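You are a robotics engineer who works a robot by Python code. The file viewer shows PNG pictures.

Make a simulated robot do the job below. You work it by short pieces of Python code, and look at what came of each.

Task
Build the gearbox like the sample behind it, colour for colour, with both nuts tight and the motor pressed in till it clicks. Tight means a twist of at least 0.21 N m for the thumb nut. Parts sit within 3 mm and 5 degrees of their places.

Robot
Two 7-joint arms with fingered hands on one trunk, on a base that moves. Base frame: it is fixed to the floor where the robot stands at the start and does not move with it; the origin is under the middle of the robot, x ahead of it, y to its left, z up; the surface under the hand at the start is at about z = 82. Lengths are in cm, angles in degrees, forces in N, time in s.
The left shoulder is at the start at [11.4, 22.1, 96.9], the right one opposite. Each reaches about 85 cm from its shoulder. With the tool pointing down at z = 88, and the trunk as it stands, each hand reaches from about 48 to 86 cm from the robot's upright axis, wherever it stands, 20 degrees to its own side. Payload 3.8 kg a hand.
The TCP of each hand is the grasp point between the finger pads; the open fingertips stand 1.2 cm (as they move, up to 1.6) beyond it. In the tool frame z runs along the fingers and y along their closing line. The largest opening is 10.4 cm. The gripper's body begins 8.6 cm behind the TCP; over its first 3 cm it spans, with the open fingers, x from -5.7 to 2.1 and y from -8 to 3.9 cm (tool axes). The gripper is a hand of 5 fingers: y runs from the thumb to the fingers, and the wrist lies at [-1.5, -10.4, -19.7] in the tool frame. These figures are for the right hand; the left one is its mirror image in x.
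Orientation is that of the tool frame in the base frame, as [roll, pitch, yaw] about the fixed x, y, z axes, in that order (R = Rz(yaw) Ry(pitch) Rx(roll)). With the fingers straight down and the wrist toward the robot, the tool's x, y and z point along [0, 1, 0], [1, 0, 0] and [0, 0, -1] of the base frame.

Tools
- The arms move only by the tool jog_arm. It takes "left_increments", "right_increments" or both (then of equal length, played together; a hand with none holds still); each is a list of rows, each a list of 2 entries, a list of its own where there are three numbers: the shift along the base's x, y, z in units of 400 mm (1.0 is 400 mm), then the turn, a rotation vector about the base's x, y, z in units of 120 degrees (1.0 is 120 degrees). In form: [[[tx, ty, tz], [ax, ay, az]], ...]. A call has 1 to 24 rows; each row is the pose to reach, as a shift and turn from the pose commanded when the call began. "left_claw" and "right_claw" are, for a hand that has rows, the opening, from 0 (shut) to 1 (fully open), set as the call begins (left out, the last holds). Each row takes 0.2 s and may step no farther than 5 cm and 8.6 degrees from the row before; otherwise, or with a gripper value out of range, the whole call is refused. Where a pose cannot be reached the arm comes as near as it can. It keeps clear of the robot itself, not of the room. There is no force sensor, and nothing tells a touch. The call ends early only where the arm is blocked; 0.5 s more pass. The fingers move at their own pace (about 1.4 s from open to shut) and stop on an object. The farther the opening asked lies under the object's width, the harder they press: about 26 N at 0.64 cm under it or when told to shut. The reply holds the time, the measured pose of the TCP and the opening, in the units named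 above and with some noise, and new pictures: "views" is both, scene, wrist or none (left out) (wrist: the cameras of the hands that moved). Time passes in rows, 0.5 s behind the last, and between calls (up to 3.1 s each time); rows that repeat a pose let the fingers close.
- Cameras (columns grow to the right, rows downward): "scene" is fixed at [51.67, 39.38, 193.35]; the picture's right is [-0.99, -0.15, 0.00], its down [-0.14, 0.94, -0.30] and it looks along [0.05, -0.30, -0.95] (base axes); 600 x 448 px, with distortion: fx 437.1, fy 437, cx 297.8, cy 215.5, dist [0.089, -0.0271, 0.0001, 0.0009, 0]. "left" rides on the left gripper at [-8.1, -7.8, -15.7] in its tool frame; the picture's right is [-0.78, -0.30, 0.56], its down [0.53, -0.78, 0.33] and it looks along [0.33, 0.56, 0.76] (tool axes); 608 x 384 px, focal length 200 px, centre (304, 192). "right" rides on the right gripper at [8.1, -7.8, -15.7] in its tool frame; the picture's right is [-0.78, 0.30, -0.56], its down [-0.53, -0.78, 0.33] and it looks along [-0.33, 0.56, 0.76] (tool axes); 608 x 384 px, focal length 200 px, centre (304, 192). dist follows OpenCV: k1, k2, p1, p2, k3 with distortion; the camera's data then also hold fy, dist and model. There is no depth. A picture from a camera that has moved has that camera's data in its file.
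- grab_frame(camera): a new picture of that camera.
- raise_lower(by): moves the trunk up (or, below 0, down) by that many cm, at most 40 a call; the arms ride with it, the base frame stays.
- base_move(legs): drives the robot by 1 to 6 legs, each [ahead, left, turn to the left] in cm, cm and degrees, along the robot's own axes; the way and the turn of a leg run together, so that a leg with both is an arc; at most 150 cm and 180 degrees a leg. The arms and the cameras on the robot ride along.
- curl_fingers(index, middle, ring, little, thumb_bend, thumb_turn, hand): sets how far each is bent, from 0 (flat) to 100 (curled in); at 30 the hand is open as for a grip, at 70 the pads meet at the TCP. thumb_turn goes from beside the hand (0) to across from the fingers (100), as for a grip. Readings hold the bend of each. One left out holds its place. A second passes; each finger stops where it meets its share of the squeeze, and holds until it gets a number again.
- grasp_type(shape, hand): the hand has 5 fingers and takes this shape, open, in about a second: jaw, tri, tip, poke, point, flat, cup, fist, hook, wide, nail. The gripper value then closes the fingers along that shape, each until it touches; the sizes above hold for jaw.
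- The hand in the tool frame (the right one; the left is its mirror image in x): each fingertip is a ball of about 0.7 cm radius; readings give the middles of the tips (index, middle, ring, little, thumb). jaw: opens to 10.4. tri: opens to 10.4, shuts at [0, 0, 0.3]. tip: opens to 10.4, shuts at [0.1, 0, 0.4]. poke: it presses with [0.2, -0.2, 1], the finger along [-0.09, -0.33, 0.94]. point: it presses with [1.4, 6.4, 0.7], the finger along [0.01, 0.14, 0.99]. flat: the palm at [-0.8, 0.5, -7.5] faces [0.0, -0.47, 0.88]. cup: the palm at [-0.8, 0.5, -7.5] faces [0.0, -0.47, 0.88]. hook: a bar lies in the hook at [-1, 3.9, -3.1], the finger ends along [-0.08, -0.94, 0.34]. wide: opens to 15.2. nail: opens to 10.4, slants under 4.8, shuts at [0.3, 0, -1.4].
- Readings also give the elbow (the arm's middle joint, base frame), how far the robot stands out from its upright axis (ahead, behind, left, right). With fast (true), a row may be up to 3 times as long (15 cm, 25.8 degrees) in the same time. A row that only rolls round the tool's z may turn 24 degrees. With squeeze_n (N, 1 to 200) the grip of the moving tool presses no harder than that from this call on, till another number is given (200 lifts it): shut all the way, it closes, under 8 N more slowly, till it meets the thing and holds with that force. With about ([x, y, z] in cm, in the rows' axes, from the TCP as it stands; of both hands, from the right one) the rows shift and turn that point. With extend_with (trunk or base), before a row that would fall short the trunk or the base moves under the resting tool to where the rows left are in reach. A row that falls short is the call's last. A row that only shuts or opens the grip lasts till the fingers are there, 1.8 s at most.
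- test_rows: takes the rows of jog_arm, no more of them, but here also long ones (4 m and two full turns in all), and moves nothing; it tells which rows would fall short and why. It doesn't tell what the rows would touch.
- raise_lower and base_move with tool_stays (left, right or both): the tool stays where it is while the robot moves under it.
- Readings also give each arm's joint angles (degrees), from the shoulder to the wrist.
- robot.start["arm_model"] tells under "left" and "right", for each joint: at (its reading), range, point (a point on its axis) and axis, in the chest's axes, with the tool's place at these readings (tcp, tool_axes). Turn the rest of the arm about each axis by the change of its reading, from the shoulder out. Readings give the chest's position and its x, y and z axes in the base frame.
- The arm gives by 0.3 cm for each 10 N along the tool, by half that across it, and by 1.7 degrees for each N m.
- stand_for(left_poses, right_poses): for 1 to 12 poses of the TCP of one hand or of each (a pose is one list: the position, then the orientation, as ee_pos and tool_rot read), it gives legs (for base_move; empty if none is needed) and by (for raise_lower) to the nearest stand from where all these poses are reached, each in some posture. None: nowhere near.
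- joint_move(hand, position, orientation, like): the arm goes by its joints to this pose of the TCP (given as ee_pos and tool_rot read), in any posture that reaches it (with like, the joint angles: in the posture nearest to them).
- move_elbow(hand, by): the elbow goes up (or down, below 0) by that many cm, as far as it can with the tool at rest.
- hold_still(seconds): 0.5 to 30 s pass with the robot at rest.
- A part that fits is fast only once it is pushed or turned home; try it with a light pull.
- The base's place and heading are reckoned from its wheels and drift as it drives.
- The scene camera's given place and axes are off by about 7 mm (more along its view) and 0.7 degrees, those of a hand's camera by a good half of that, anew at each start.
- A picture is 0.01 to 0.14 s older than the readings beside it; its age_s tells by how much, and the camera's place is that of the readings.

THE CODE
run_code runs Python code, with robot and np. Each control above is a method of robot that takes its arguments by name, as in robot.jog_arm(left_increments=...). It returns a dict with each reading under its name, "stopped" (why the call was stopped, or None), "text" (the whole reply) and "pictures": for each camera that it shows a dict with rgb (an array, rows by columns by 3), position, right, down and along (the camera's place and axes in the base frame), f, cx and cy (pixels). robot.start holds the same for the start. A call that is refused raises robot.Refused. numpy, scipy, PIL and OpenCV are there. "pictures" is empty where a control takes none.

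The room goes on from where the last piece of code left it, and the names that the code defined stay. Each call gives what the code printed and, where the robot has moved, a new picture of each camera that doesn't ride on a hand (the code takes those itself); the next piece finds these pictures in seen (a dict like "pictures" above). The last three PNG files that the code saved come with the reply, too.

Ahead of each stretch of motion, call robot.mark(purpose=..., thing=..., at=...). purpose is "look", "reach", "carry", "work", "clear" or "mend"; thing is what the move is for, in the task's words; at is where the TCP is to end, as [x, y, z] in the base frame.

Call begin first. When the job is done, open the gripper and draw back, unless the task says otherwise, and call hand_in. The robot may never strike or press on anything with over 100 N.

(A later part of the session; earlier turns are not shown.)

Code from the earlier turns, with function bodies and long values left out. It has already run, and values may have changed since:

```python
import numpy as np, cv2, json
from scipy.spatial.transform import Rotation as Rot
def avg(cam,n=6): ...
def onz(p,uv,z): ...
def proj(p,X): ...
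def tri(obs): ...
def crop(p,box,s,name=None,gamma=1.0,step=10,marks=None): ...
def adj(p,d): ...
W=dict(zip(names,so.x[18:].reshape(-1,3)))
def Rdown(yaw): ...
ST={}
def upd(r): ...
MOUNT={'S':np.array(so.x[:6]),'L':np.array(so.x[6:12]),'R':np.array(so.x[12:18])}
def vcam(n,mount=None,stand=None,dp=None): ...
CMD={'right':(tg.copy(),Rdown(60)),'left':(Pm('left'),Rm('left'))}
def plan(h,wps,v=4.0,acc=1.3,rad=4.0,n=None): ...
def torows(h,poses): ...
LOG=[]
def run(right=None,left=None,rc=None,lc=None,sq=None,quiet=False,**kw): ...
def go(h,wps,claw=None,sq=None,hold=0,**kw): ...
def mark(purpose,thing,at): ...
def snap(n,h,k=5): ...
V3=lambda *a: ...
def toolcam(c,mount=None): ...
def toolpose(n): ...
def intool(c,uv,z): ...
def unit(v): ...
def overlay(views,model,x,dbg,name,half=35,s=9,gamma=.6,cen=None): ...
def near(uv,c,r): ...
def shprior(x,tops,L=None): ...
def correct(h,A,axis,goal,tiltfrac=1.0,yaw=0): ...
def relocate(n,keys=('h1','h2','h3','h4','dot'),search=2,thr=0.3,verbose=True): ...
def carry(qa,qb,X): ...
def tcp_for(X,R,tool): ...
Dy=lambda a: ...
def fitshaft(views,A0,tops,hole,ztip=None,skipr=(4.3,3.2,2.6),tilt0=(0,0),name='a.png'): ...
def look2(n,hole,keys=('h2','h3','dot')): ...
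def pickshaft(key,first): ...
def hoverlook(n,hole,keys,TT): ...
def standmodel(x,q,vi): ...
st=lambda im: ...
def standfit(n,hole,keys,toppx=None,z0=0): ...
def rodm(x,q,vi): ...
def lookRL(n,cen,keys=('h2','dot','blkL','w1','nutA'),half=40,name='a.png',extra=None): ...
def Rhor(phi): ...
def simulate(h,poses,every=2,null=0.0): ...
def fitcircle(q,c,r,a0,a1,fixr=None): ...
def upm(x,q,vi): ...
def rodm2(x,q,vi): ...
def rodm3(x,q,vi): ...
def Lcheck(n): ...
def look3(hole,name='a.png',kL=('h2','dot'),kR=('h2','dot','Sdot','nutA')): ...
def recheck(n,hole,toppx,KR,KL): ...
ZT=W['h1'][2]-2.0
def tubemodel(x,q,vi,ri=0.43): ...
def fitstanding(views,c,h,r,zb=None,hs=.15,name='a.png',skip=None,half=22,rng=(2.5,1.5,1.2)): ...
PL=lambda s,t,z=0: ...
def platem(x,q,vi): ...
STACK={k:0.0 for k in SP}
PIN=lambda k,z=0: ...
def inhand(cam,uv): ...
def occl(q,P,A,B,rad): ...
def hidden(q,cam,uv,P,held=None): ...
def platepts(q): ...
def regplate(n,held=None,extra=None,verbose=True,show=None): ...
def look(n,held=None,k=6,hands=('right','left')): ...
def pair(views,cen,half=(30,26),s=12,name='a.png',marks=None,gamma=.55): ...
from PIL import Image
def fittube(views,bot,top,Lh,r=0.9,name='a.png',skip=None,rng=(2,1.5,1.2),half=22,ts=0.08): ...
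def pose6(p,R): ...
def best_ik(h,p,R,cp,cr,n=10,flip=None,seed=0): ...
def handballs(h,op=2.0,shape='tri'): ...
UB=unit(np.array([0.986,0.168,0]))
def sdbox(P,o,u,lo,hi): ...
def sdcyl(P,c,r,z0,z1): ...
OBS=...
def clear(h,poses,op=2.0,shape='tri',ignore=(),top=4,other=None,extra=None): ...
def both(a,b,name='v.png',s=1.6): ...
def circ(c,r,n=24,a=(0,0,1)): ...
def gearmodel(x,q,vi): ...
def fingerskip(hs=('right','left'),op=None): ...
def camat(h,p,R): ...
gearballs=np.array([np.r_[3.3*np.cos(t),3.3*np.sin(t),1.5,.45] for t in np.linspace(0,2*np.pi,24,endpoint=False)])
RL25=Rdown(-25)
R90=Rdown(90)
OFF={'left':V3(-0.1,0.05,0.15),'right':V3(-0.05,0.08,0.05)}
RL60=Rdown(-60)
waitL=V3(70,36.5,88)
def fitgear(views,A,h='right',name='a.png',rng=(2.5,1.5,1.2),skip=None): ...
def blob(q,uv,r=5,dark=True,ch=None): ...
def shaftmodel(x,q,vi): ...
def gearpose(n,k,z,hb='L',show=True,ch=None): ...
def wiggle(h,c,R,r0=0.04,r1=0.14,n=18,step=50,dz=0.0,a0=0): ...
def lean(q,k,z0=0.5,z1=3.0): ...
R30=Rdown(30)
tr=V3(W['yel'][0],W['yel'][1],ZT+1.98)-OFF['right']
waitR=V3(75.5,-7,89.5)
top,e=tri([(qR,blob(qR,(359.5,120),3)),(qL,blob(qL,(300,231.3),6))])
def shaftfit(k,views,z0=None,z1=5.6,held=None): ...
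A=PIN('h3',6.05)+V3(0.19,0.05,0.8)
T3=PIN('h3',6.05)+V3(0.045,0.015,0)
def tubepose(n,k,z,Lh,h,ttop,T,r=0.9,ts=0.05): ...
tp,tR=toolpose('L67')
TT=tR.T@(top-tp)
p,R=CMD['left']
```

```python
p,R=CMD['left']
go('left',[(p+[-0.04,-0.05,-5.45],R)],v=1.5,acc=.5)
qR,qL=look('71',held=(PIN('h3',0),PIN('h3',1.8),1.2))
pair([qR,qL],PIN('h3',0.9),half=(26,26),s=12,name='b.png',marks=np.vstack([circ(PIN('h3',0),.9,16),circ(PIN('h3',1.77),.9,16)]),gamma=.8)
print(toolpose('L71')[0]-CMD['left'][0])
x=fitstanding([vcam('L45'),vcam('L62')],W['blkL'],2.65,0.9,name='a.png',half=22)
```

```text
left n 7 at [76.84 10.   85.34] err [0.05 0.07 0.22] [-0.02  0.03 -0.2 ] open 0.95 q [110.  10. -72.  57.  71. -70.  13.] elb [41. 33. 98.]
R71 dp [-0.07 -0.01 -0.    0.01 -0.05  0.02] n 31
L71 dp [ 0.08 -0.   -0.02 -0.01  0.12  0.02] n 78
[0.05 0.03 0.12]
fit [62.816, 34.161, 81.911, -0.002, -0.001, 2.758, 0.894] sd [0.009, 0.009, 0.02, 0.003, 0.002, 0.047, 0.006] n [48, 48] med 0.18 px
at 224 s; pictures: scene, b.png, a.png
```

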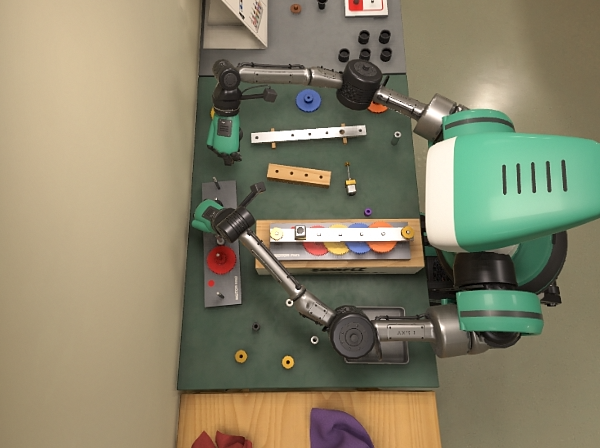

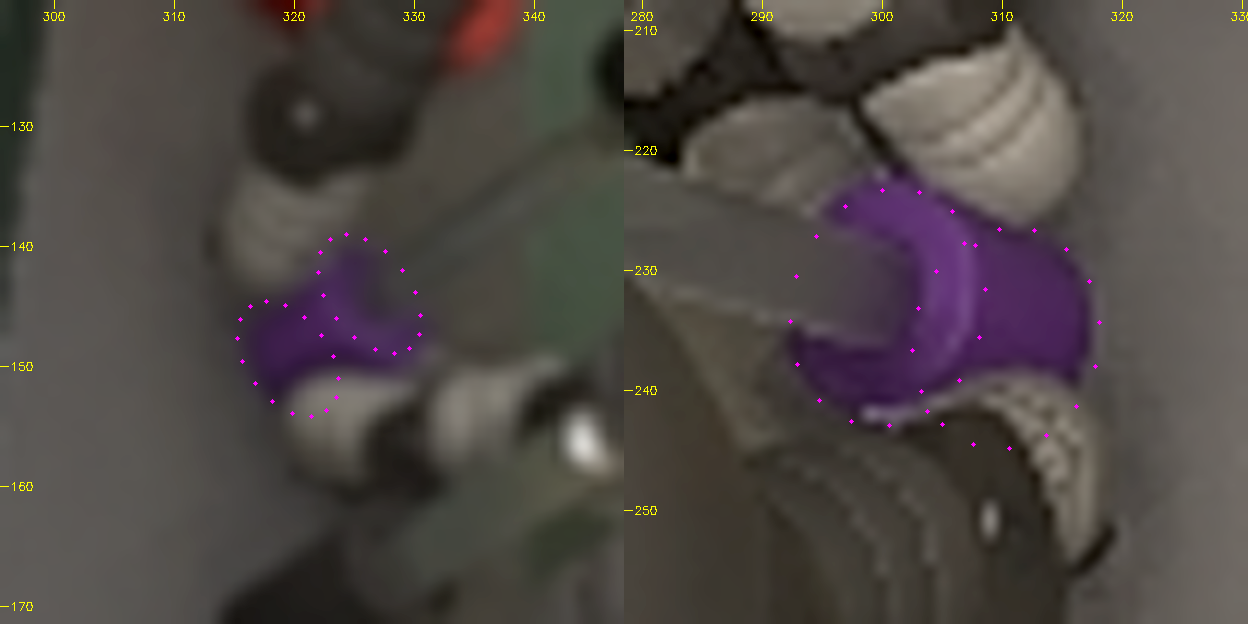

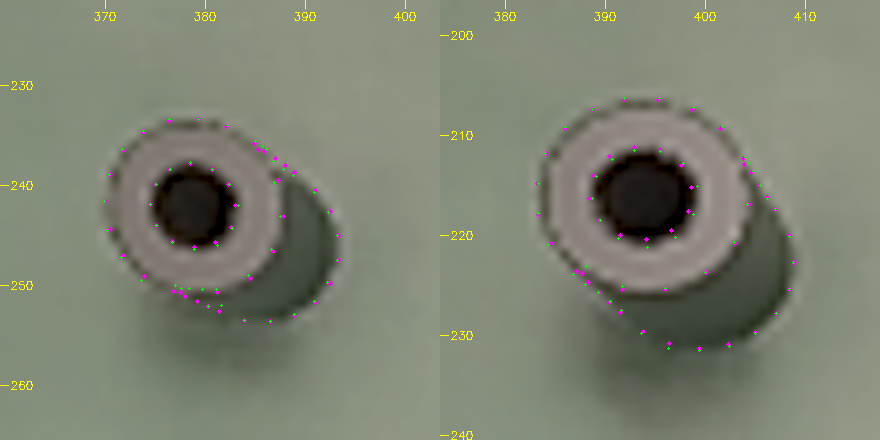

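```python
W['blkL']=V3(62.82,34.16,ZT+2.7); OFF['left']=V3(0.0,0.06,0.12)
p,R=CMD['left']
mark('clear','purple spacer',p+[0,0,8])
run(left=[(p+[0,0,-0.06],R)],lc=0.31)
assert ST['left_opening']>2.6
STACK['h3']=1.77
tl=V3(62.82,34.16,ZT+2.2)-OFF['left']
pl=plan('left',[(p+[0,0,8.6],R),(V3(70,25,94.5),RL25),(tl+[0,0,7],RL25),(tl,RL25)],v=4,acc=1.1,rad=3.5)
pr=plan('right',[(tr+[-1,2,6],Rdown(38)),(tr+[0,0,4],R30),(tr,R30)],v=3.4,acc=.8,rad=3)
clear('left',pl,3.3,ignore=('table','blkL'),other=pr,top=6); clear('right',pr,4.3,ignore=('table',))
mark('reach','black spacer (left hand), yellow gear (right hand)',tl)
run(left=pl,right=pr,rc=0.40)
qR=snap('R72','right',4); qL=snap('L72','left',4)
Image.fromarray(np.hstack([crop(qR,(250,185,340,275),7,None,.7),crop(qL,(262,185,352,275),7,None,.8)])).save('a.png')
```

```text
left n 1 at [76.87  9.98 85.3 ] err [0.08 0.05 0.24] [-0.06 -0.06 -0.1 ] open 3.89 q [110.  10. -72.  57.  71. -70.  13.] elb [42. 33. 98.]
  clear left h3 1.2 @0 [-0.0, -2.3, 0.3]; h4 1.5 @0 [-1.0, 3.7, -5.5]; sL 2.2 @8 [1.0, 2.3, 0.4]; h2 2.2 @0 [-0.0, -3.9, -4.6]; wall 2.3 @0 [4.7, 2.8, -8.5]; h1 3.3 @6 [-0.7, 2.3, 0.4]
  clear right wall 2.5 @13 [-1.0, 4.4, -4.0]; sR 3.3 @0 [-1.0, 4.0, -2.4]; h4 7.7 @0 [-1.0, 4.2, -3.2]; rack 8.4 @0 [0.7, 2.8, 0.4]
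right n 16 at [ 83.1  -22.97  83.71] err [-0.08 -0.   -0.1 ] [-0.   0.   0.1] open 4.2 q [108.  48. -71.  56.  89. -67. -17.] elb [ 43. -35.  97.]
left n 16 at [62.68 34.16 84.24] err [-0.14  0.06  0.25] [0.13 0.05 0.  ] open 3.27 q [ 98.  63. -63. 102.  84. -69.   4.] elb [25. 53. 95.]
at 230 s; pictures: scene, a.png
```

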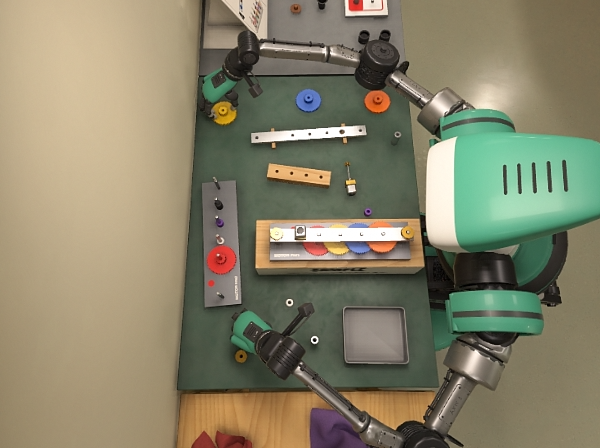

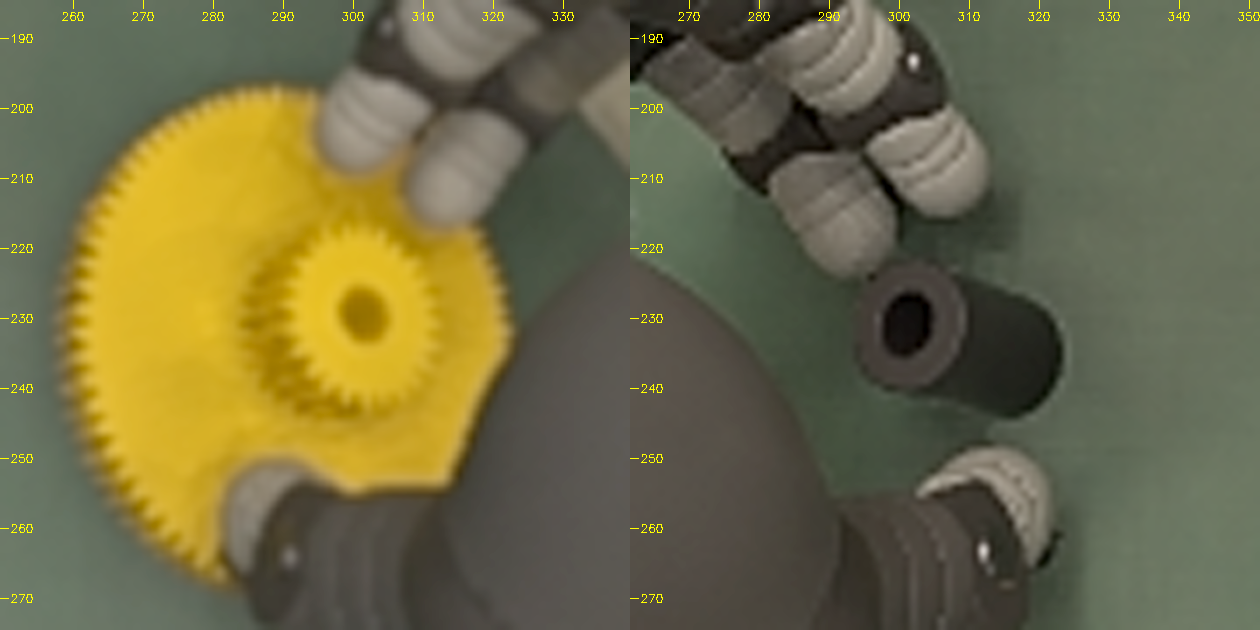

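```python
def close(exp,sq=8):
    kw={h:[CMD[h]] for h in exp}
    run(**kw,rc=0 if 'right' in exp else None,lc=0 if 'left' in exp else None,sq=sq,quiet=True)
    for i in range(4):
        print({h:ST[h+'_opening'] for h in exp},ST['time_s'])
        if all(ST[h+'_opening']<exp[h] for h in exp): return True
        upd(robot.hold_still(seconds=0.5))
    return False
ok=close({'right':1.9,'left':1.25}); print(ok)
OBS.pop('blkL',None)
vs=[vcam(n) for n in ('R67','L67','L68','L69','L70')]
CMD_now=dict(CMD); CMD['left']=(V3(76.8,10,91.5),RL25); CMD['right']=(waitR,R90)
l2=shaftfit('h2',vs); CMD.update(CMD_now)
for yw in (30,38,45):
    clear('right',[(PIN('h2',0.85+2.0),Rdown(yw))],4.2,ignore=('table','h2'))
```

```text
{'right': 1.65, 'left': 0.8} 231.8
True
h2 lean [ 0.02 -0.  ] sd [0.03 0.03] [27, 22, 22, 21, 24]
  clear right sbar 1.8 @0 [8.5, -8.5, -16.7]; h3 2.2 @0 [-4.4, 1.0, -5.5]; h1 3.1 @0 [0.7, 2.8, 0.4]; wall 3.6 @0 [-1.0, 4.4, -4.0]
  clear right sbar 1.4 @0 [8.5, -8.5, -16.7]; h3 2.6 @0 [-4.2, 0.3, -6.0]; h1 2.7 @0 [0.7, 2.8, 0.4]; wall 3.1 @0 [-4.7, 2.8, -8.5]
  clear right sbar 1.3 @0 [8.5, -8.5, -16.7]; h1 2.3 @0 [0.9, 4.1, -3.2]; h3 2.7 @0 [0.0, -3.9, -3.5]; wall 2.8 @0 [-4.7, 2.8, -8.5]
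at 232 s; pictures: scene
```

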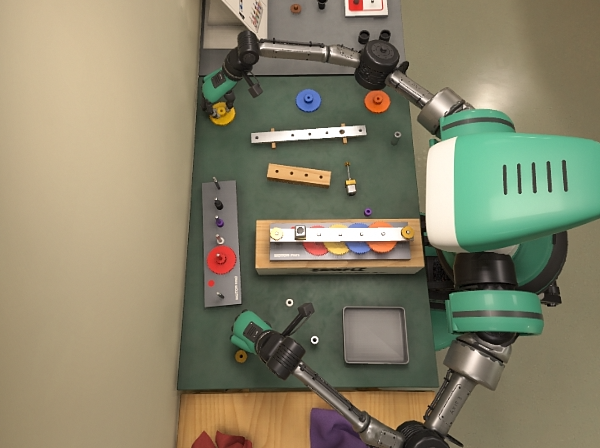

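```python
R33=Rdown(33); OFF['right']=V3(0.0,0.07,0.09)
hr=PIN('h2',6.1+0.95+1.97)+V3(0.02,0,0)-R33@V3(0.02,0.03,0)-OFF['right']
p,R=CMD['right']
pr=plan('right',[(p+[0,0,6],R),(V3(80,-6,95.6),R33),(V3(hr[0],hr[1],95.6),R33),(hr,R33)],v=3.8,acc=.7,rad=2.2)
p,R=CMD['left']
pl=plan('left',[(p+[0,0,4.3],R),(waitL+[0,0,.7],RL60)],v=3,acc=.7,rad=3)
print(len(pr),np.round([r[0] for r in pr[-4:]],2))
clear('right',pr,2.3,ignore=('table',),extra=gearballs,other=pl); clear('left',pl,1.8,ignore=('table',))
mark('carry','yellow gear (right hand), black spacer (left hand)',hr)
run(right=pr,left=pl)
GTOP=V3(0,-0.02,0.05)
x=gearpose('73','h2',7.0)
```

```text
19 [[75.77 14.09 95.2 ]
 [75.65 14.62 94.11]
 [75.65 14.65 93.16]
 [75.65 14.65 92.84]]
  clear right h3 1.3 @18 [-3.2, -0.9, 1.5]; h1 1.4 @18 [3.2, 0.9, 1.5]; h2 2.3 @18 [0.7, 1.8, 0.4]; wall 2.5 @0 [-4.7, 2.8, -8.5]
  clear left sL 3.4 @10 [-1.0, 3.8, -4.0]; wall 4.4 @12 [4.7, 2.8, -8.5]; nutA 4.8 @0 [1.0, 1.6, 0.4]; nutB 6.8 @0 [-0.0, -3.0, -3.5]
right n 19 at [75.73 14.54 92.86] err [ 0.08 -0.11  0.02] [-0.31 -0.08  0.1 ] open 0.0 q [123.  11. -80.  58.  79. -72.  23.] elb [ 48. -17. 103.]
left n 19 at [69.92 36.56 88.65] err [-0.08  0.06 -0.05] [0.31 0.06 0.4 ] open 0.78 q [108.  38. -58.  55.  99. -89. -50.] elb [35. 46. 98.]
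R73 dp [ 0.05  0.13  0.03 -0.01 -0.04  0.08] n 110
L73 dp [-0.01  0.   -0.02 -0.03  0.03  0.06] n 93
fit [75.729, 14.753, 90.973, 0.062, -0.076, 3.771, 0.943, 1.239, 1.771] sd [0.022, 0.018, 0.047, 0.009, 0.01, 0.018, 0.069, 0.033, 0.037] n [18, 22] med 0.22 px
top [ 0.07 -0.04  3.09] [[-0.7, 0.7], [-0.7, 0.1]] bottom [ 0.09 -0.    1.02] | in tool top [ 0.01 -0.01 -0.15] bottom [0.03 0.03 1.92] tool-CMD [0.07 0.07 0.06]
at 236 s; pictures: scene, a.png
```

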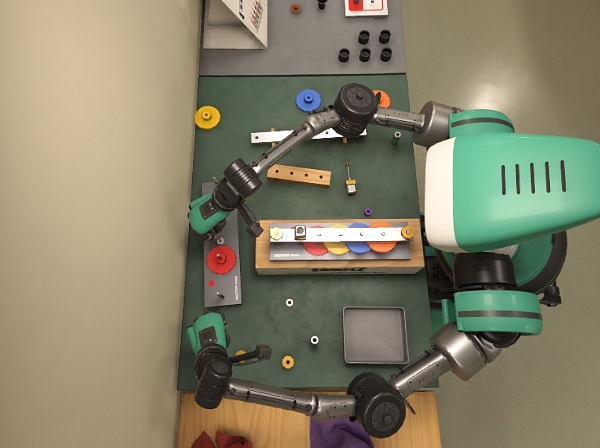

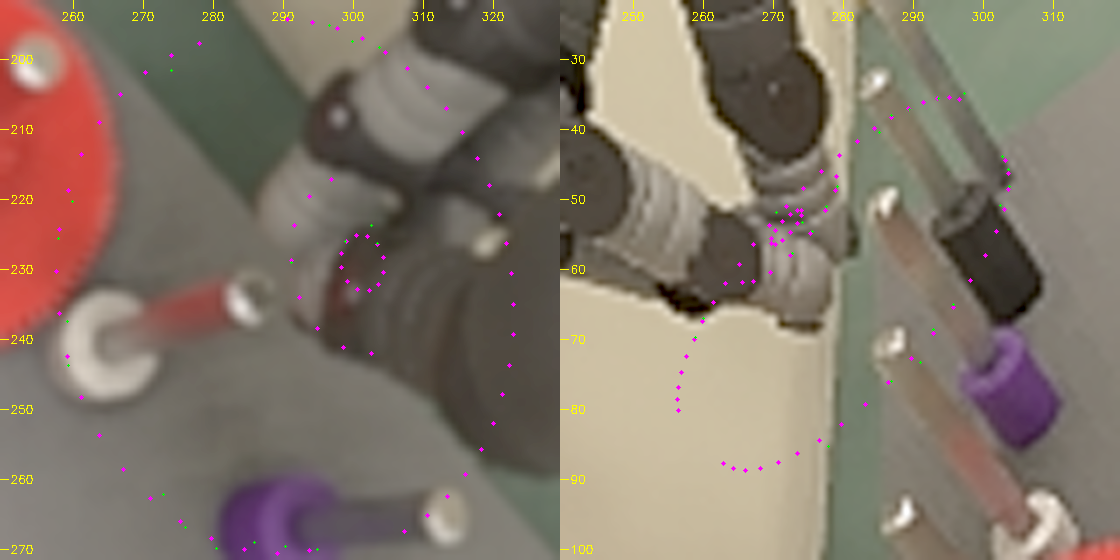

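```python
s=adj(avg('scene',6),MOUNT['S'])
crop(s,(180,85,250,150),12,'a.png',0.8)
both(vcam('R73'),vcam('L73'))
print(onz(s,np.array([206.5,116.5]),ZT+1.95))
print(LOG[-1][:1500])
```

```text
[ 87.05 -20.21  83.86]
time_s: 236.0
left_ee_pos: [69.92, 36.56, 88.65]
left_tool_rot: [-179.7, -0.1, 30.4]
left_opening: 0.78
left_shape: tri
left_bend: [68.0, 68.0, 100.0, 100.0, 65.0, 100.0]
left_fingertips: [[-0.94, 0.83, 0.45], [0.83, 0.99, 0.34], [2.53, -0.43, -6.59], [3.78, -0.62, -7.03], [0.05, -1.54, 0.35]]
left_joint angles: [108.0, 38.3, -58.4, 54.8, 99.3, -89.3, -50.1]
left_elbow: [35.1, 45.61, 97.54]
right_ee_pos: [75.73, 14.54, 92.86]
right_tool_rot: [-179.9, 0.3, 123.1]
right_opening: 0.0
right_shape: tri
right_bend: [70.0, 71.0, 100.0, 100.0, 70.0, 100.0]
right_fingertips: [[0.83, 0.46, 0.34], [-0.91, 0.49, 0.24], [-2.4, -0.48, -6.45], [-3.64, -0.57, -7.07], [0.03, -0.22, 0.27]]
right_joint angles: [122.6, 11.4, -79.9, 58.0, 78.7, -72.0, 22.9]
right_elbow: [47.61, -16.86, 103.4]
left joints allow a turn about the tool's z of: [20.0, -180.0]
right joints allow a turn about the tool's z of: [60.0, -40.0]
trunk travel left (down, up): [-7.8, 37.8]
robot x, y, heading: [4.84, 2.81, 7.9]
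stands out: [77.1, 36.6, 45.2, 34.1]
chest position: [12.3, 3.84, 98.5]
chest axes: [[0.9219, 0.1269, -0.3662], [-0.1364, 0.9907, -0.0001], [0.3627, 0.0501, 0.9306]]
at 236 s; pictures: a.png, v.png
```

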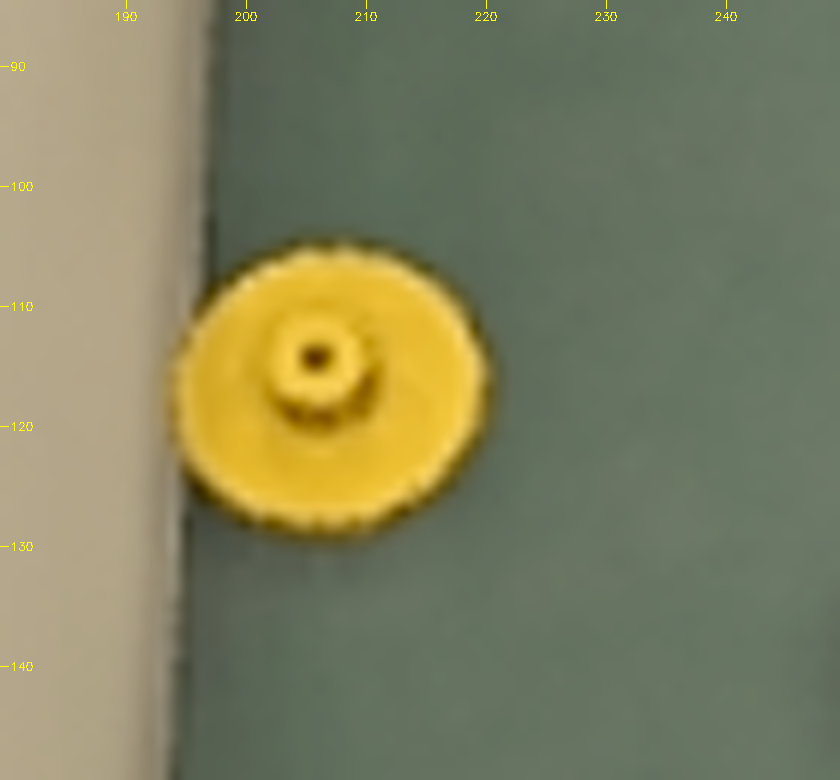

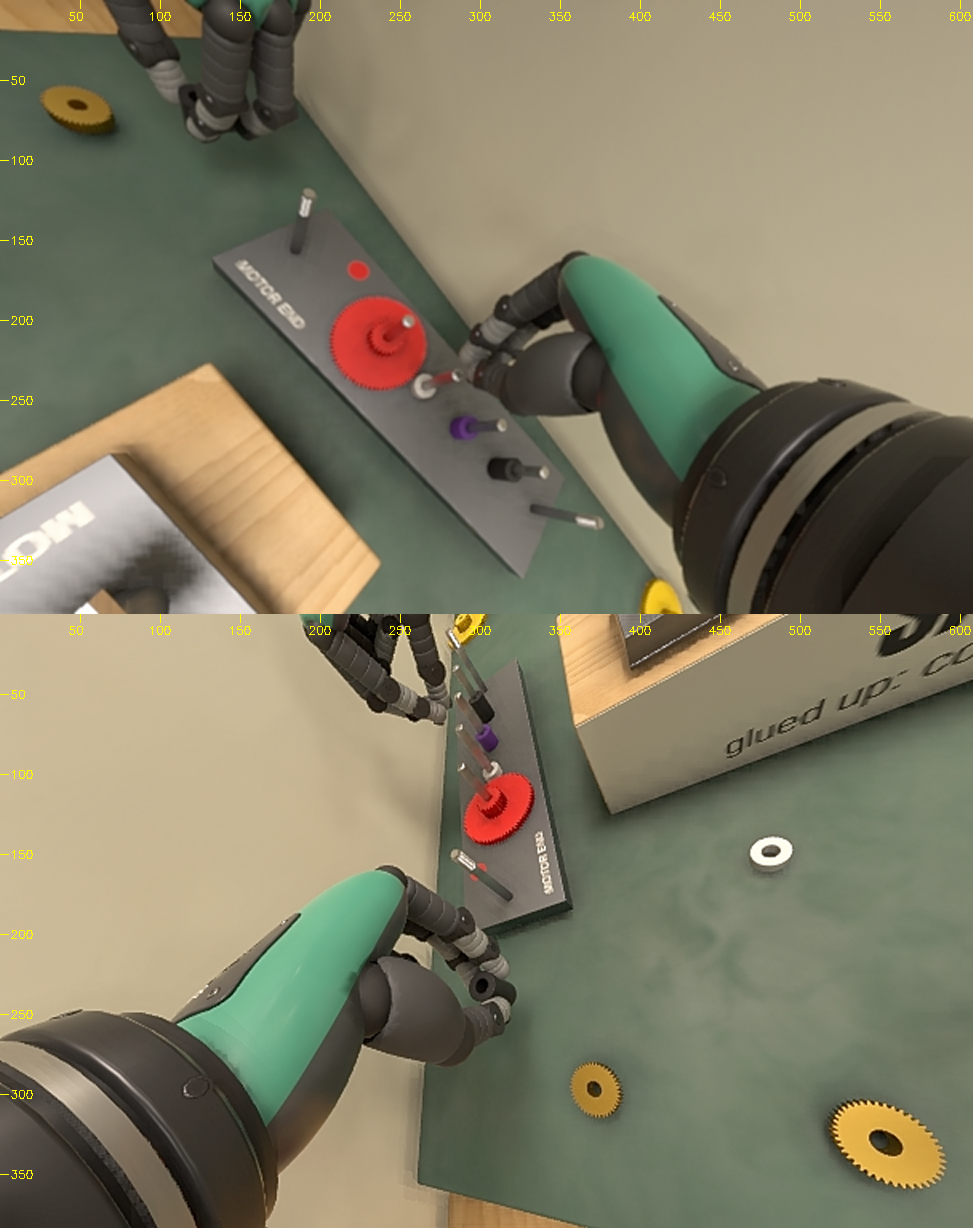

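```python
qR,qL=vcam('R73'),vcam('L73')
for n in ('R73','L73'): regplate(n)
qR,qL=vcam('R73'),vcam('L73')
LEAN={k:shaftfit(k,[qR,qL]) for k in ('h1','h2','h3','h4')}
u=blob(s,(205.9,114.3),2); g=onz(s,u,ZT+1.93); print(u,g,g@UB)
print('old',proj(s,W['yel']))
def Rlean(yaw,lean):
    R=Rdown(yaw); return Rot.from_rotvec(np.radians(lean)*np.cross(R[:,2],R[:,1])).as_matrix()@R
RK=Rlean(9.7,25); print(RK)
tipc=V3(0,2.8,0.38)
hook=V3(g[0],g[1],ZT+0.68+0.68+0.1)+UB*2.05
pk=hook-RK@tipc; print(pk)
p,R=CMD['right']
pr=plan('right',[(p+[0,-1,2.2],R),(V3(79,-6,95),Rlean(20,12)),(pk+[-0.5,0,6],RK),(pk+[0,0,3.5],RK)],v=3.8,acc=.9,rad=3)
clear('right',pr,4.2,ignore=('table',)); clear('right',[(pk,RK)],4.2)
simulate('right',pr+[(pk,RK),(pk-UB*6.5,RK)],every=4,null=.05)
print(robot.test_rows(right_increments=torows('right',pr+[(pk,RK)]))['text'].split('\n')[0])
```

```text
R73 dp [ 0.06  0.14  0.03  0.   -0.05  0.08] n 120
L73 dp [-0.03 -0.   -0.01 -0.05  0.08  0.03] n 130
h1 lean [-0.06  0.03] sd [0.02 0.01] [25, 27]
h2 lean [-0.05  0.04] sd [0.02 0.02] [24, 27]
h3 lean [-0.18  0.13] sd [0.04 0.03] [19, 28]
h4 lean [-0.03  0.02] sd [0.04 0.06] [4, 28]
[205.88 114.41] [ 87.37 -20.84  83.84] 82.62654729031861
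old [222.05 110.03]
[[-0.17  0.89  0.42]
 [ 0.99  0.15  0.07]
 [-0.    0.42 -0.91]]
[ 86.73 -20.95  82.53]
  clear right wall 0.5 @15 [-1.0, 3.7, -1.6]; h2 3.0 @0 [0.7, 2.8, 0.4]; sR 3.5 @6 [0.7, 2.8, 0.4]; h1 4.1 @0 [0.7, 2.8, 0.4]
  clear right table -1.5 @0 [0.0, -2.8, 0.3]; wall 0.5 @0 [-1.0, 3.7, -1.6]; blu 9.2 @0 [-1.5, -10.4, -19.7]; rack 9.7 @0 [8.5, -8.5, -16.7]
0 [75.65 14.48 93.23] q [123.  12. -80.  58.  79. -72.  23.] err 0.0 m 35 elb [ 48. -17. 103.] wr [ 68.   8. 113.] cam [ 65.  17. 109.]
4 [77.    5.7  95.02] q [123.  28. -79.  73.  76. -71.  27.] err 0.0 m 44 elb [ 47. -25. 103.] wr [ 67.  -1. 114.] cam [ 65.   9. 110.]
8 [80.07 -8.21 94.04] q [119.  49. -78.  86.  70. -62.  30.] err 0.0 m 51 elb [ 43. -35. 100.] wr [ 66. -14. 111.] cam [ 67.  -4. 107.]
12 [ 85.69 -19.82  88.99] q [110.  59. -79.  83.  62. -44.  30.] err 0.0 m 60 elb [ 39. -39.  97.] wr [ 69. -24. 103.] cam [ 71. -14. 100.]
16 [ 86.73 -20.95  82.53] q [104.  59. -81.  81.  55. -35.  35.] err 0.0 m 63 elb [ 39. -39.  95.] wr [ 69. -25.  96.] cam [ 72. -15.  93.]
17 [ 80.32 -22.04  82.53] q [102.  72. -80.  99.  50. -37.  43.] err 0.0 m 45 elb [ 34. -43.  96.] wr [ 63. -27.  96.] cam [ 65. -16.  93.]
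every row is in reach
at 236 s; pictures: scene
```

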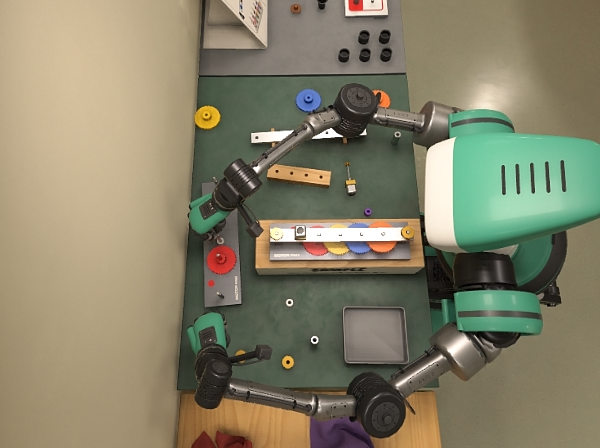

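```python
RK=Rlean(9.7,27); pk=hook-RK@tipc
hov=pk+[0,0,4.2]-UB*1.2
pr=plan('right',[(p+[0,-1,2.2],R),(V3(79,-6,95),Rlean(20,12)),(hov+[-0.5,0,2.5],RK),(hov,RK)],v=3.8,acc=.9,rad=3)
clear('right',pr,4.2)
mark('mend','yellow gear',pk)
run(right=pr,rc=0.40,sq=30)
upd(robot.curl_fingers(thumb_turn=0,thumb_bend=30,hand='right'))
print(ST['right_fingertips'],ST['right_bend'])
qR=snap('R74','right',5)
tips=np.array(ST['right_fingertips']); print(np.round(CMD['right'][0]+tips@RK.T,2))
crop(qR,(150,110,450,330),4,'a.png',0.8,marks=proj(qR,np.vstack([g[None],circ(g-[0,0,1.25],3.66,24)])))
```

```text
clear right wall 1.8 @15 [-1.0, 3.7, -1.6]; table 2.5 @15 [0.0, -2.8, 0.3]; h2 3.0 @0 [0.7, 2.8, 0.4]; sR 3.5 @6 [0.7, 2.8, 0.4]
right n 16 at [ 85.58 -21.08  86.71] err [0.   0.07 0.07] [-0.18 -0.13 -0.1 ] open 4.01 q [107.  62. -81.  86.  55. -37.  36.] elb [ 38. -40.  97.]
[[0.87, 2.74, 0.37], [-0.93, 2.81, 0.39], [-2.5, -0.73, -5.53], [-3.72, -0.79, -6.21], [4.46, -5.98, -0.59]] [54.0, 54.0, 95.0, 96.0, 34.0, 68.0]
[[ 88.   -19.85  87.55]
 [ 88.38 -21.61  87.56]
 [ 82.88 -24.15  91.23]
 [ 82.73 -25.41  91.81]
 [ 79.31 -17.7   84.45]]
at 241 s; pictures: scene, a.png
```

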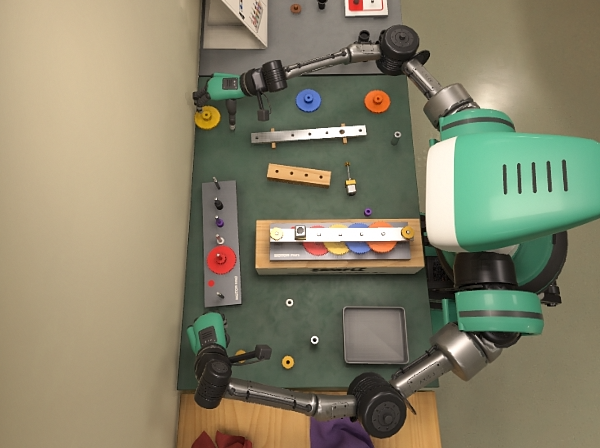

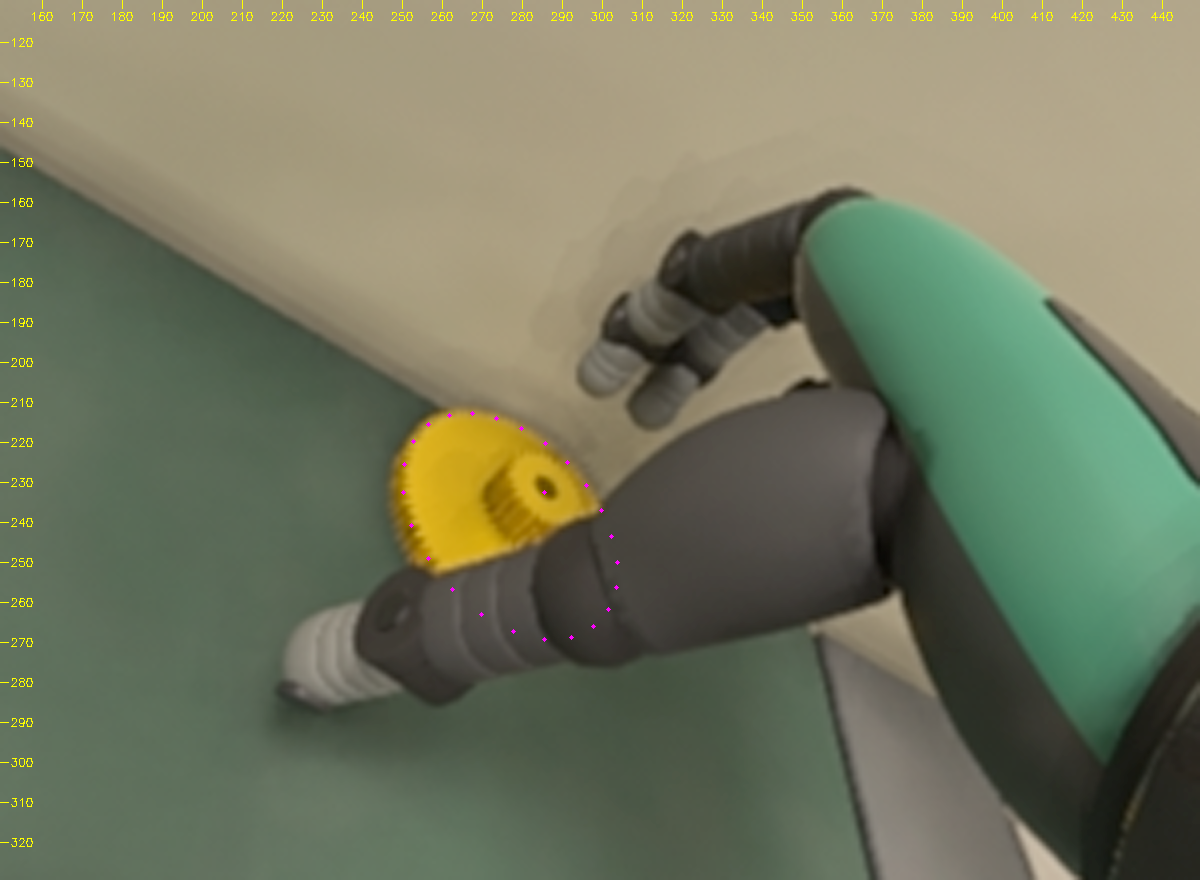

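```python
print(proj(toolcam('R'),tips))
qR=snap('R74','right',5)
u=blob(qR,(285.7,231.2),4); g2=onz(qR,u,ZT+1.93); print(u,g2,g,toolpose('R74')[0]-CMD['right'][0])
crop(qR,(100,110,450,384),3,'a.png',0.8)
print(robot.test_rows(right_increments=torows('right',[(pk,RK)]))['text'][:600])
```

```text
[[300.29 202.09]
 [313.44 210.25]
 [362.05 237.79]
 [379.5  244.26]
 [230.5  271.67]]
[286.07 231.45] [ 87.58 -20.86  83.84] [ 87.37 -20.84  83.84] [-0.12  0.15  0.18]
every row is in reach
right fingertips at the last pose, as now bent (base frame): [[89.2, -19.6, 83.3], [89.6, -21.4, 83.3], [84.1, -24.0, 87.0], [83.9, -25.2, 87.6], [80.4, -17.4, 80.2]]
at 241 s; pictures: scene, a.png
```

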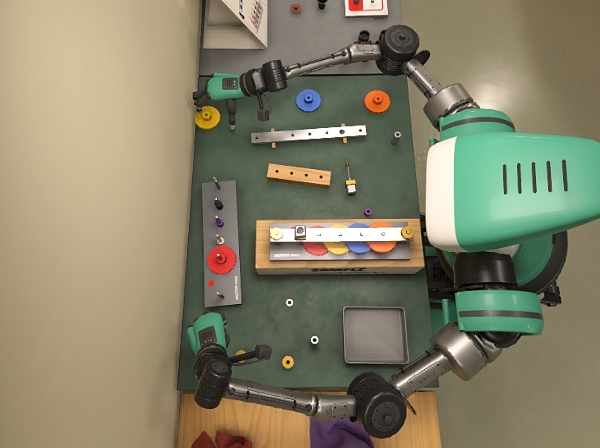

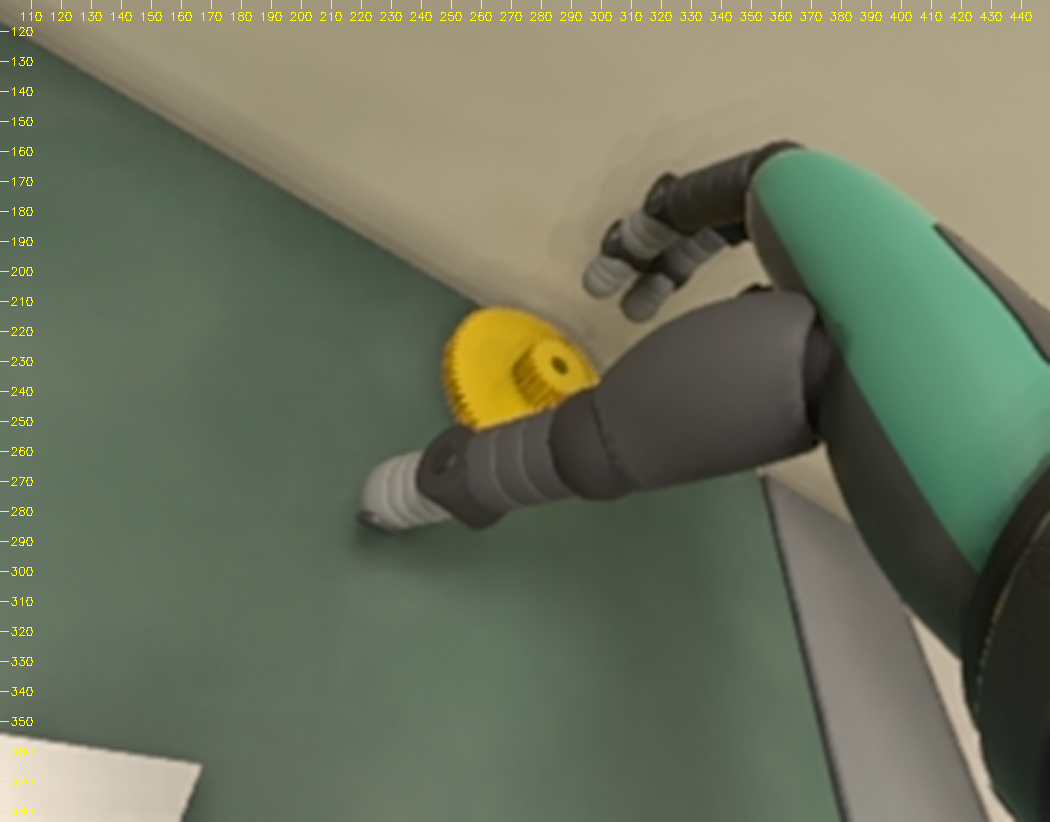

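```python
r=upd(robot.curl_fingers(thumb_turn=0,hand='right'))
print(r['stopped'],ST['right_fingertips'],ST['right_bend'],ST['time_s'])
print(r['text'][:300])
print(robot.test_rows(right_increments=torows('right',[(pk,RK)]))['text'][:600])
```

```text
None [[0.87, 2.74, 0.37], [-0.93, 2.81, 0.39], [-2.5, -0.73, -5.53], [-3.72, -0.79, -6.21], [9.25, -4.77, -4.21]] [54.0, 54.0, 95.0, 96.0, 30.0, 29.0] 242.4
time_s: 242.4
left_ee_pos: [69.96, 36.53, 88.66]
left_tool_rot: [-179.6, -0.1, 30.3]
left_opening: 0.74
left_shape: tri
left_bend: [68.0, 68.0, 100.0, 100.0, 65.0, 100.0]
left_fingertips: [[-0.94, 0.83, 0.45], [0.83, 0.99, 0.34], [2.53, -0.43, -6.59], [3.78, -0.62, -7.03], [0.05, -1.5, 0.26]]
left_j
every row is in reach
right fingertips at the last pose, as now bent (base frame): [[89.2, -19.6, 83.3], [89.6, -21.4, 83.3], [84.1, -24.0, 87.0], [83.9, -25.2, 87.6], [79.2, -12.9, 84.0]]
at 242 s; pictures: scene
```

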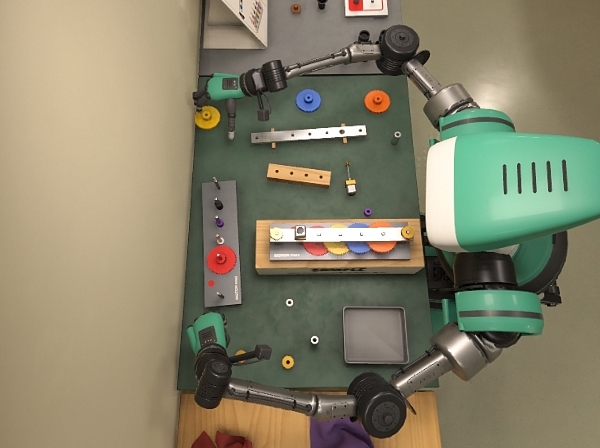

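```python
tipc=V3(-0.03,2.78,0.38)
hook=V3(87.55,-20.95,ZT+0.68+0.68+0.02)+UB*2.08
pk=hook-RK@tipc; print(pk)
go('right',[(pk+[0,0,2.0],RK),(pk,RK)],v=1.3,acc=.4,rad=1.2)
qR=snap('R75','right',4)
crop(qR,(240,170,340,270),8,'a.png',0.8)
u=blob(qR,(301,213),4); print(u)
```

```text
[ 86.98 -21.02  82.36]
right n 7 at [ 86.98 -20.93  82.56] err [-0.    0.09  0.2 ] [-0.03 -0.41 -0.2 ] open 12.64 q [103.  60. -82.  81.  52. -32.  38.] elb [ 39. -39.  95.]
[302.45 216.22]
at 244 s; pictures: scene, a.png
```

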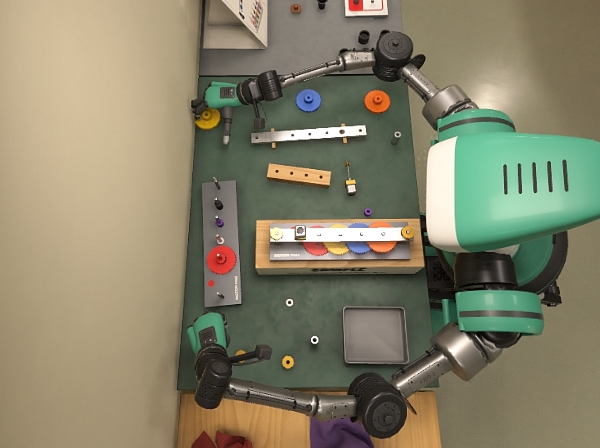

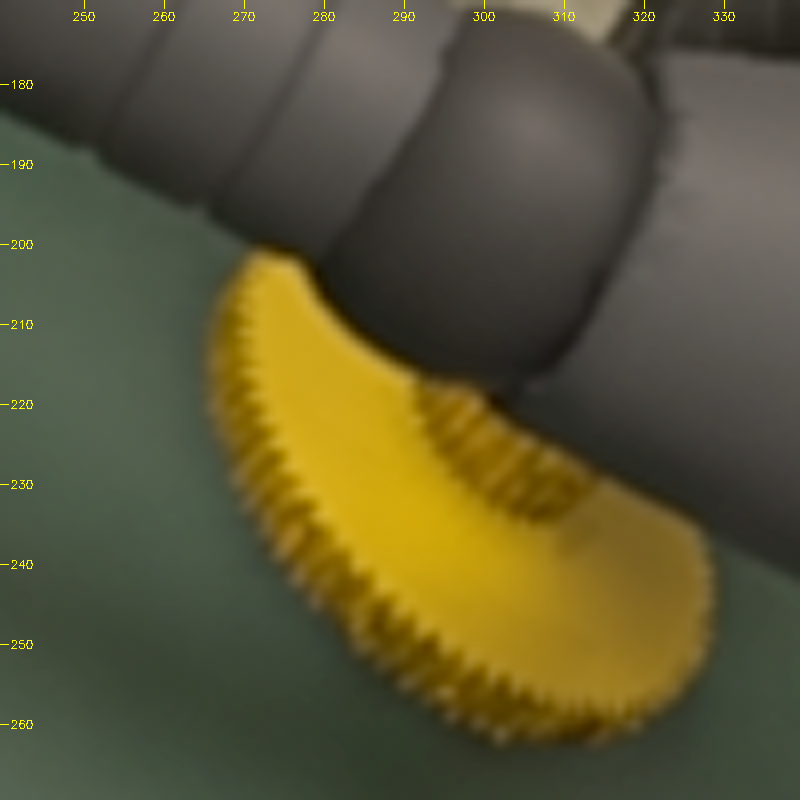

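```python
p,R=CMD['right']
go('right',[(p+5.0*unit(V3(-1,-0.1,0)),R)],v=.9,acc=.3)
qR=snap('R76','right',4)
crop(qR,(240,170,340,270),6,'a.png',0.8)
s=adj(avg('scene',4),MOUNT['S']); crop(s,(185,85,265,150),8,'b.png',0.8)
```

```text
right n 9 at [ 81.96 -21.49  82.41] err [-0.05  0.02  0.05] [-0.13 -0.43 -0.3 ] open 12.65 q [100.  69. -80.  96.  46. -35.  46.] elb [ 35. -42.  95.]
at 246 s; pictures: scene, a.png, b.png
```

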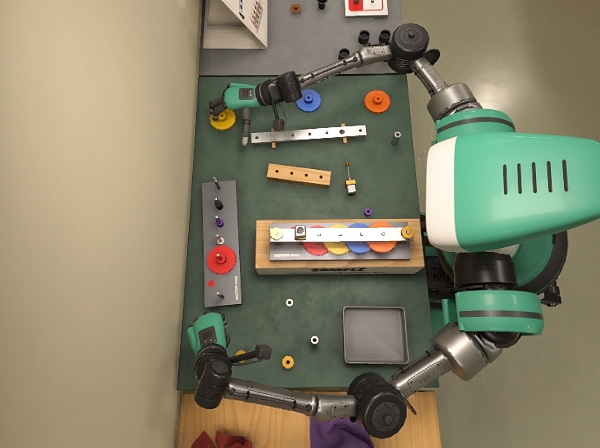

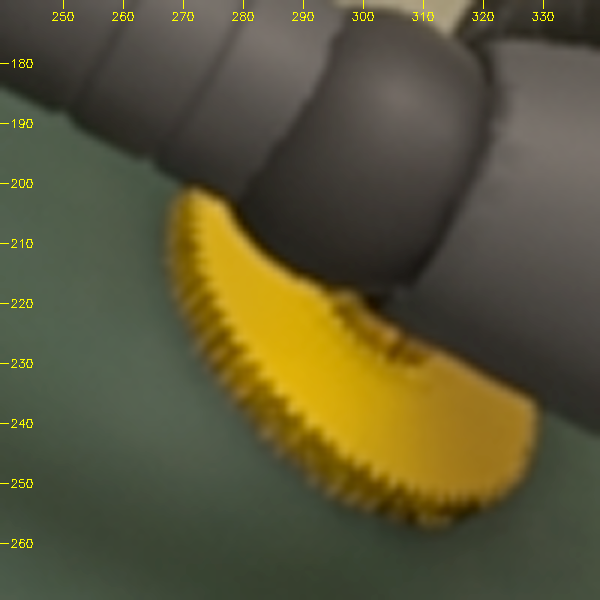

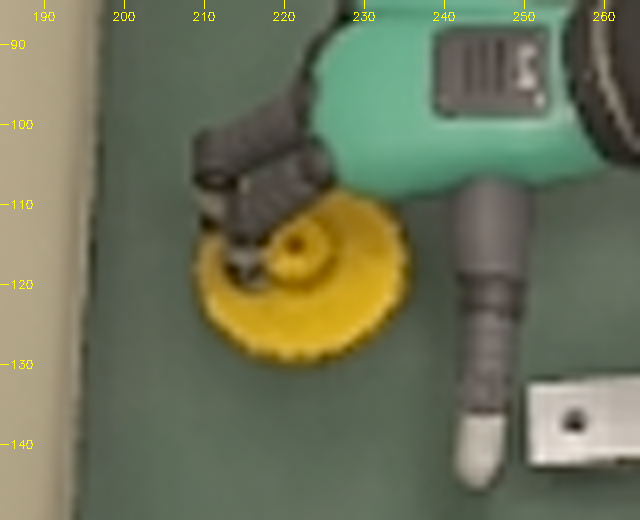

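```python
u=blob(s,(221.5,115.1),2); g=onz(s,u,ZT+1.93); print(g,g@UB)
p,R=CMD['right']; R20=Rdown(20)
go('right',[(p+UB*0.5+[0,0,1],R),(V3(g[0],g[1],87.3),Rlean(16,6))],v=2.6,acc=.9,rad=1)
go('right',[(V3(g[0],g[1],87),R20),(V3(g[0],g[1],86.0),R20)],claw=0.40,v=1,acc=.5,rad=.5,hold=2)
print(ST['right_fingertips'],ST['right_bend'])
qR=snap('R77','right',4)
crop(qR,(240,170,340,280),7,'a.png',0.8,marks=proj(qR,g[None]))
```

```text
[ 83.03 -21.34  83.84] 78.26801367325554
right n 9 at [ 82.96 -21.41  87.24] err [-0.07 -0.07 -0.06] [0.16 0.15 0.1 ] open 12.65 q [114.  54. -80.  71.  81. -60.   9.] elb [ 41. -37.  99.]
right n 10 at [ 83.03 -21.4   86.02] err [-0.   -0.06  0.02] [ 0.21  0.29 -0.1 ] open 4.15 q [114.  49. -79.  62.  85. -66.   0.] elb [ 43. -35.  99.]
[[0.9, 2.67, 0.47], [-0.98, 2.81, 0.45], [-2.5, -0.73, -5.53], [-3.58, -0.76, -6.08], [0.03, -2.86, 0.39]] [54.0, 54.0, 95.0, 96.0, 55.0, 100.0]
at 251 s; pictures: scene, a.png
```

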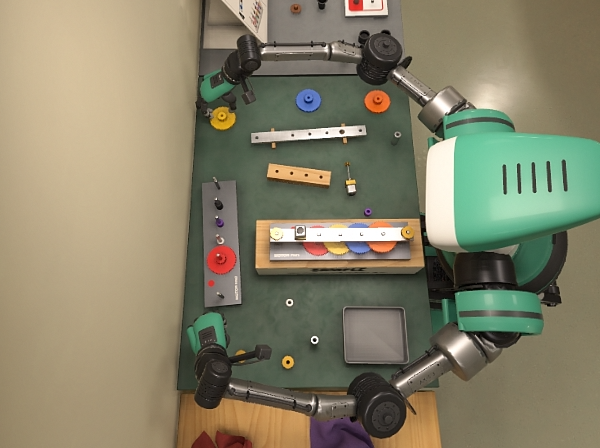

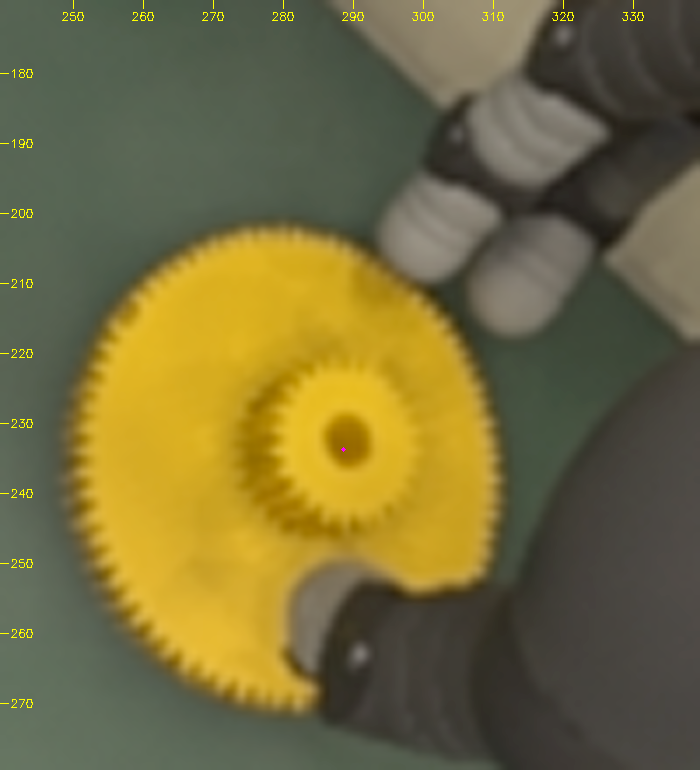

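```python
u=blob(qR,(289,232.5),6); g=onz(qR,u,ZT+1.93); d=toolpose('R77')[0]-CMD['right'][0]; print(g,d)
tr=V3(g[0]-d[0],g[1]-d[1],83.52)-R20@V3(0,-0.03,0)
mark('reach','yellow gear',tr)
go('right',[(tr,R20)],v=.8,acc=.4)
qR=snap('R78','right',6)
u=blob(qR,(302,228),6); print(u,toolpose('R78')[0]-CMD['right'][0],intool('R',u,-0.2),ST['right_fingertips'])
crop(qR,(250,185,340,275),7,'a.png',0.8)
```

```text
[ 83.18 -21.31  83.84] [0.09 0.05 0.18]
right n 6 at [ 83.17 -21.35  83.91] err [0.06 0.01 0.39] [ 0.21  0.29 -0.1 ] open 4.15 q [112.  50. -79.  63.  85. -63.   1.] elb [ 42. -35.  98.]
[300.9  228.76] [-0.08  0.06  0.4 ] [ 0.09 -0.13 -0.2 ] [[0.95, 2.84, 0.43], [-0.98, 2.81, 0.45], [-2.5, -0.73, -5.53], [-3.58, -0.76, -6.08], [0.05, -2.87, 0.32]]
at 252 s; pictures: scene, a.png
```

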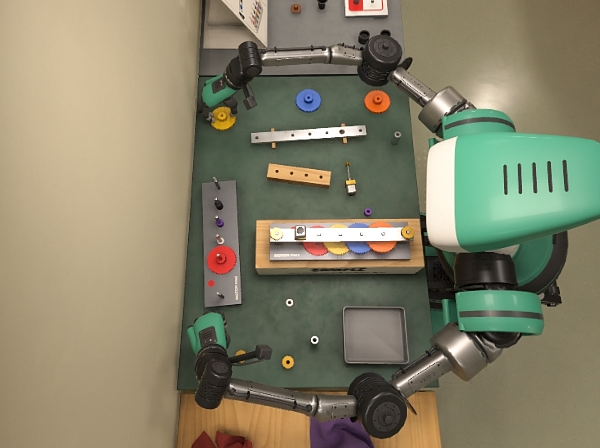

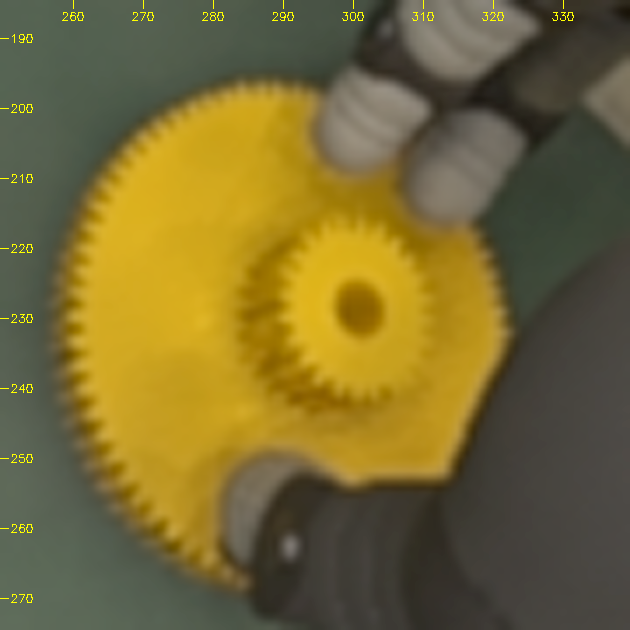

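```python
p,R=CMD['right']
run(right=[(p+[0,0,0.15],R)]*4,rc=0,sq=6)
print(ST['right_opening'],ST['right_fingertips'])
```

```text
right n 4 at [ 83.01 -21.19  84.08] err [-0.1   0.17  0.41] [ 0.21  0.29 -0.1 ] open 1.73 q [112.  50. -79.  63.  85. -64.   1.] elb [ 42. -35.  98.]
1.73 [[0.92, 1.87, 0.46], [-0.85, 1.77, 0.42], [-2.5, -0.73, -5.53], [-3.58, -0.76, -6.08], [0.04, -1.68, 0.35]]
at 253 s; pictures: scene
```

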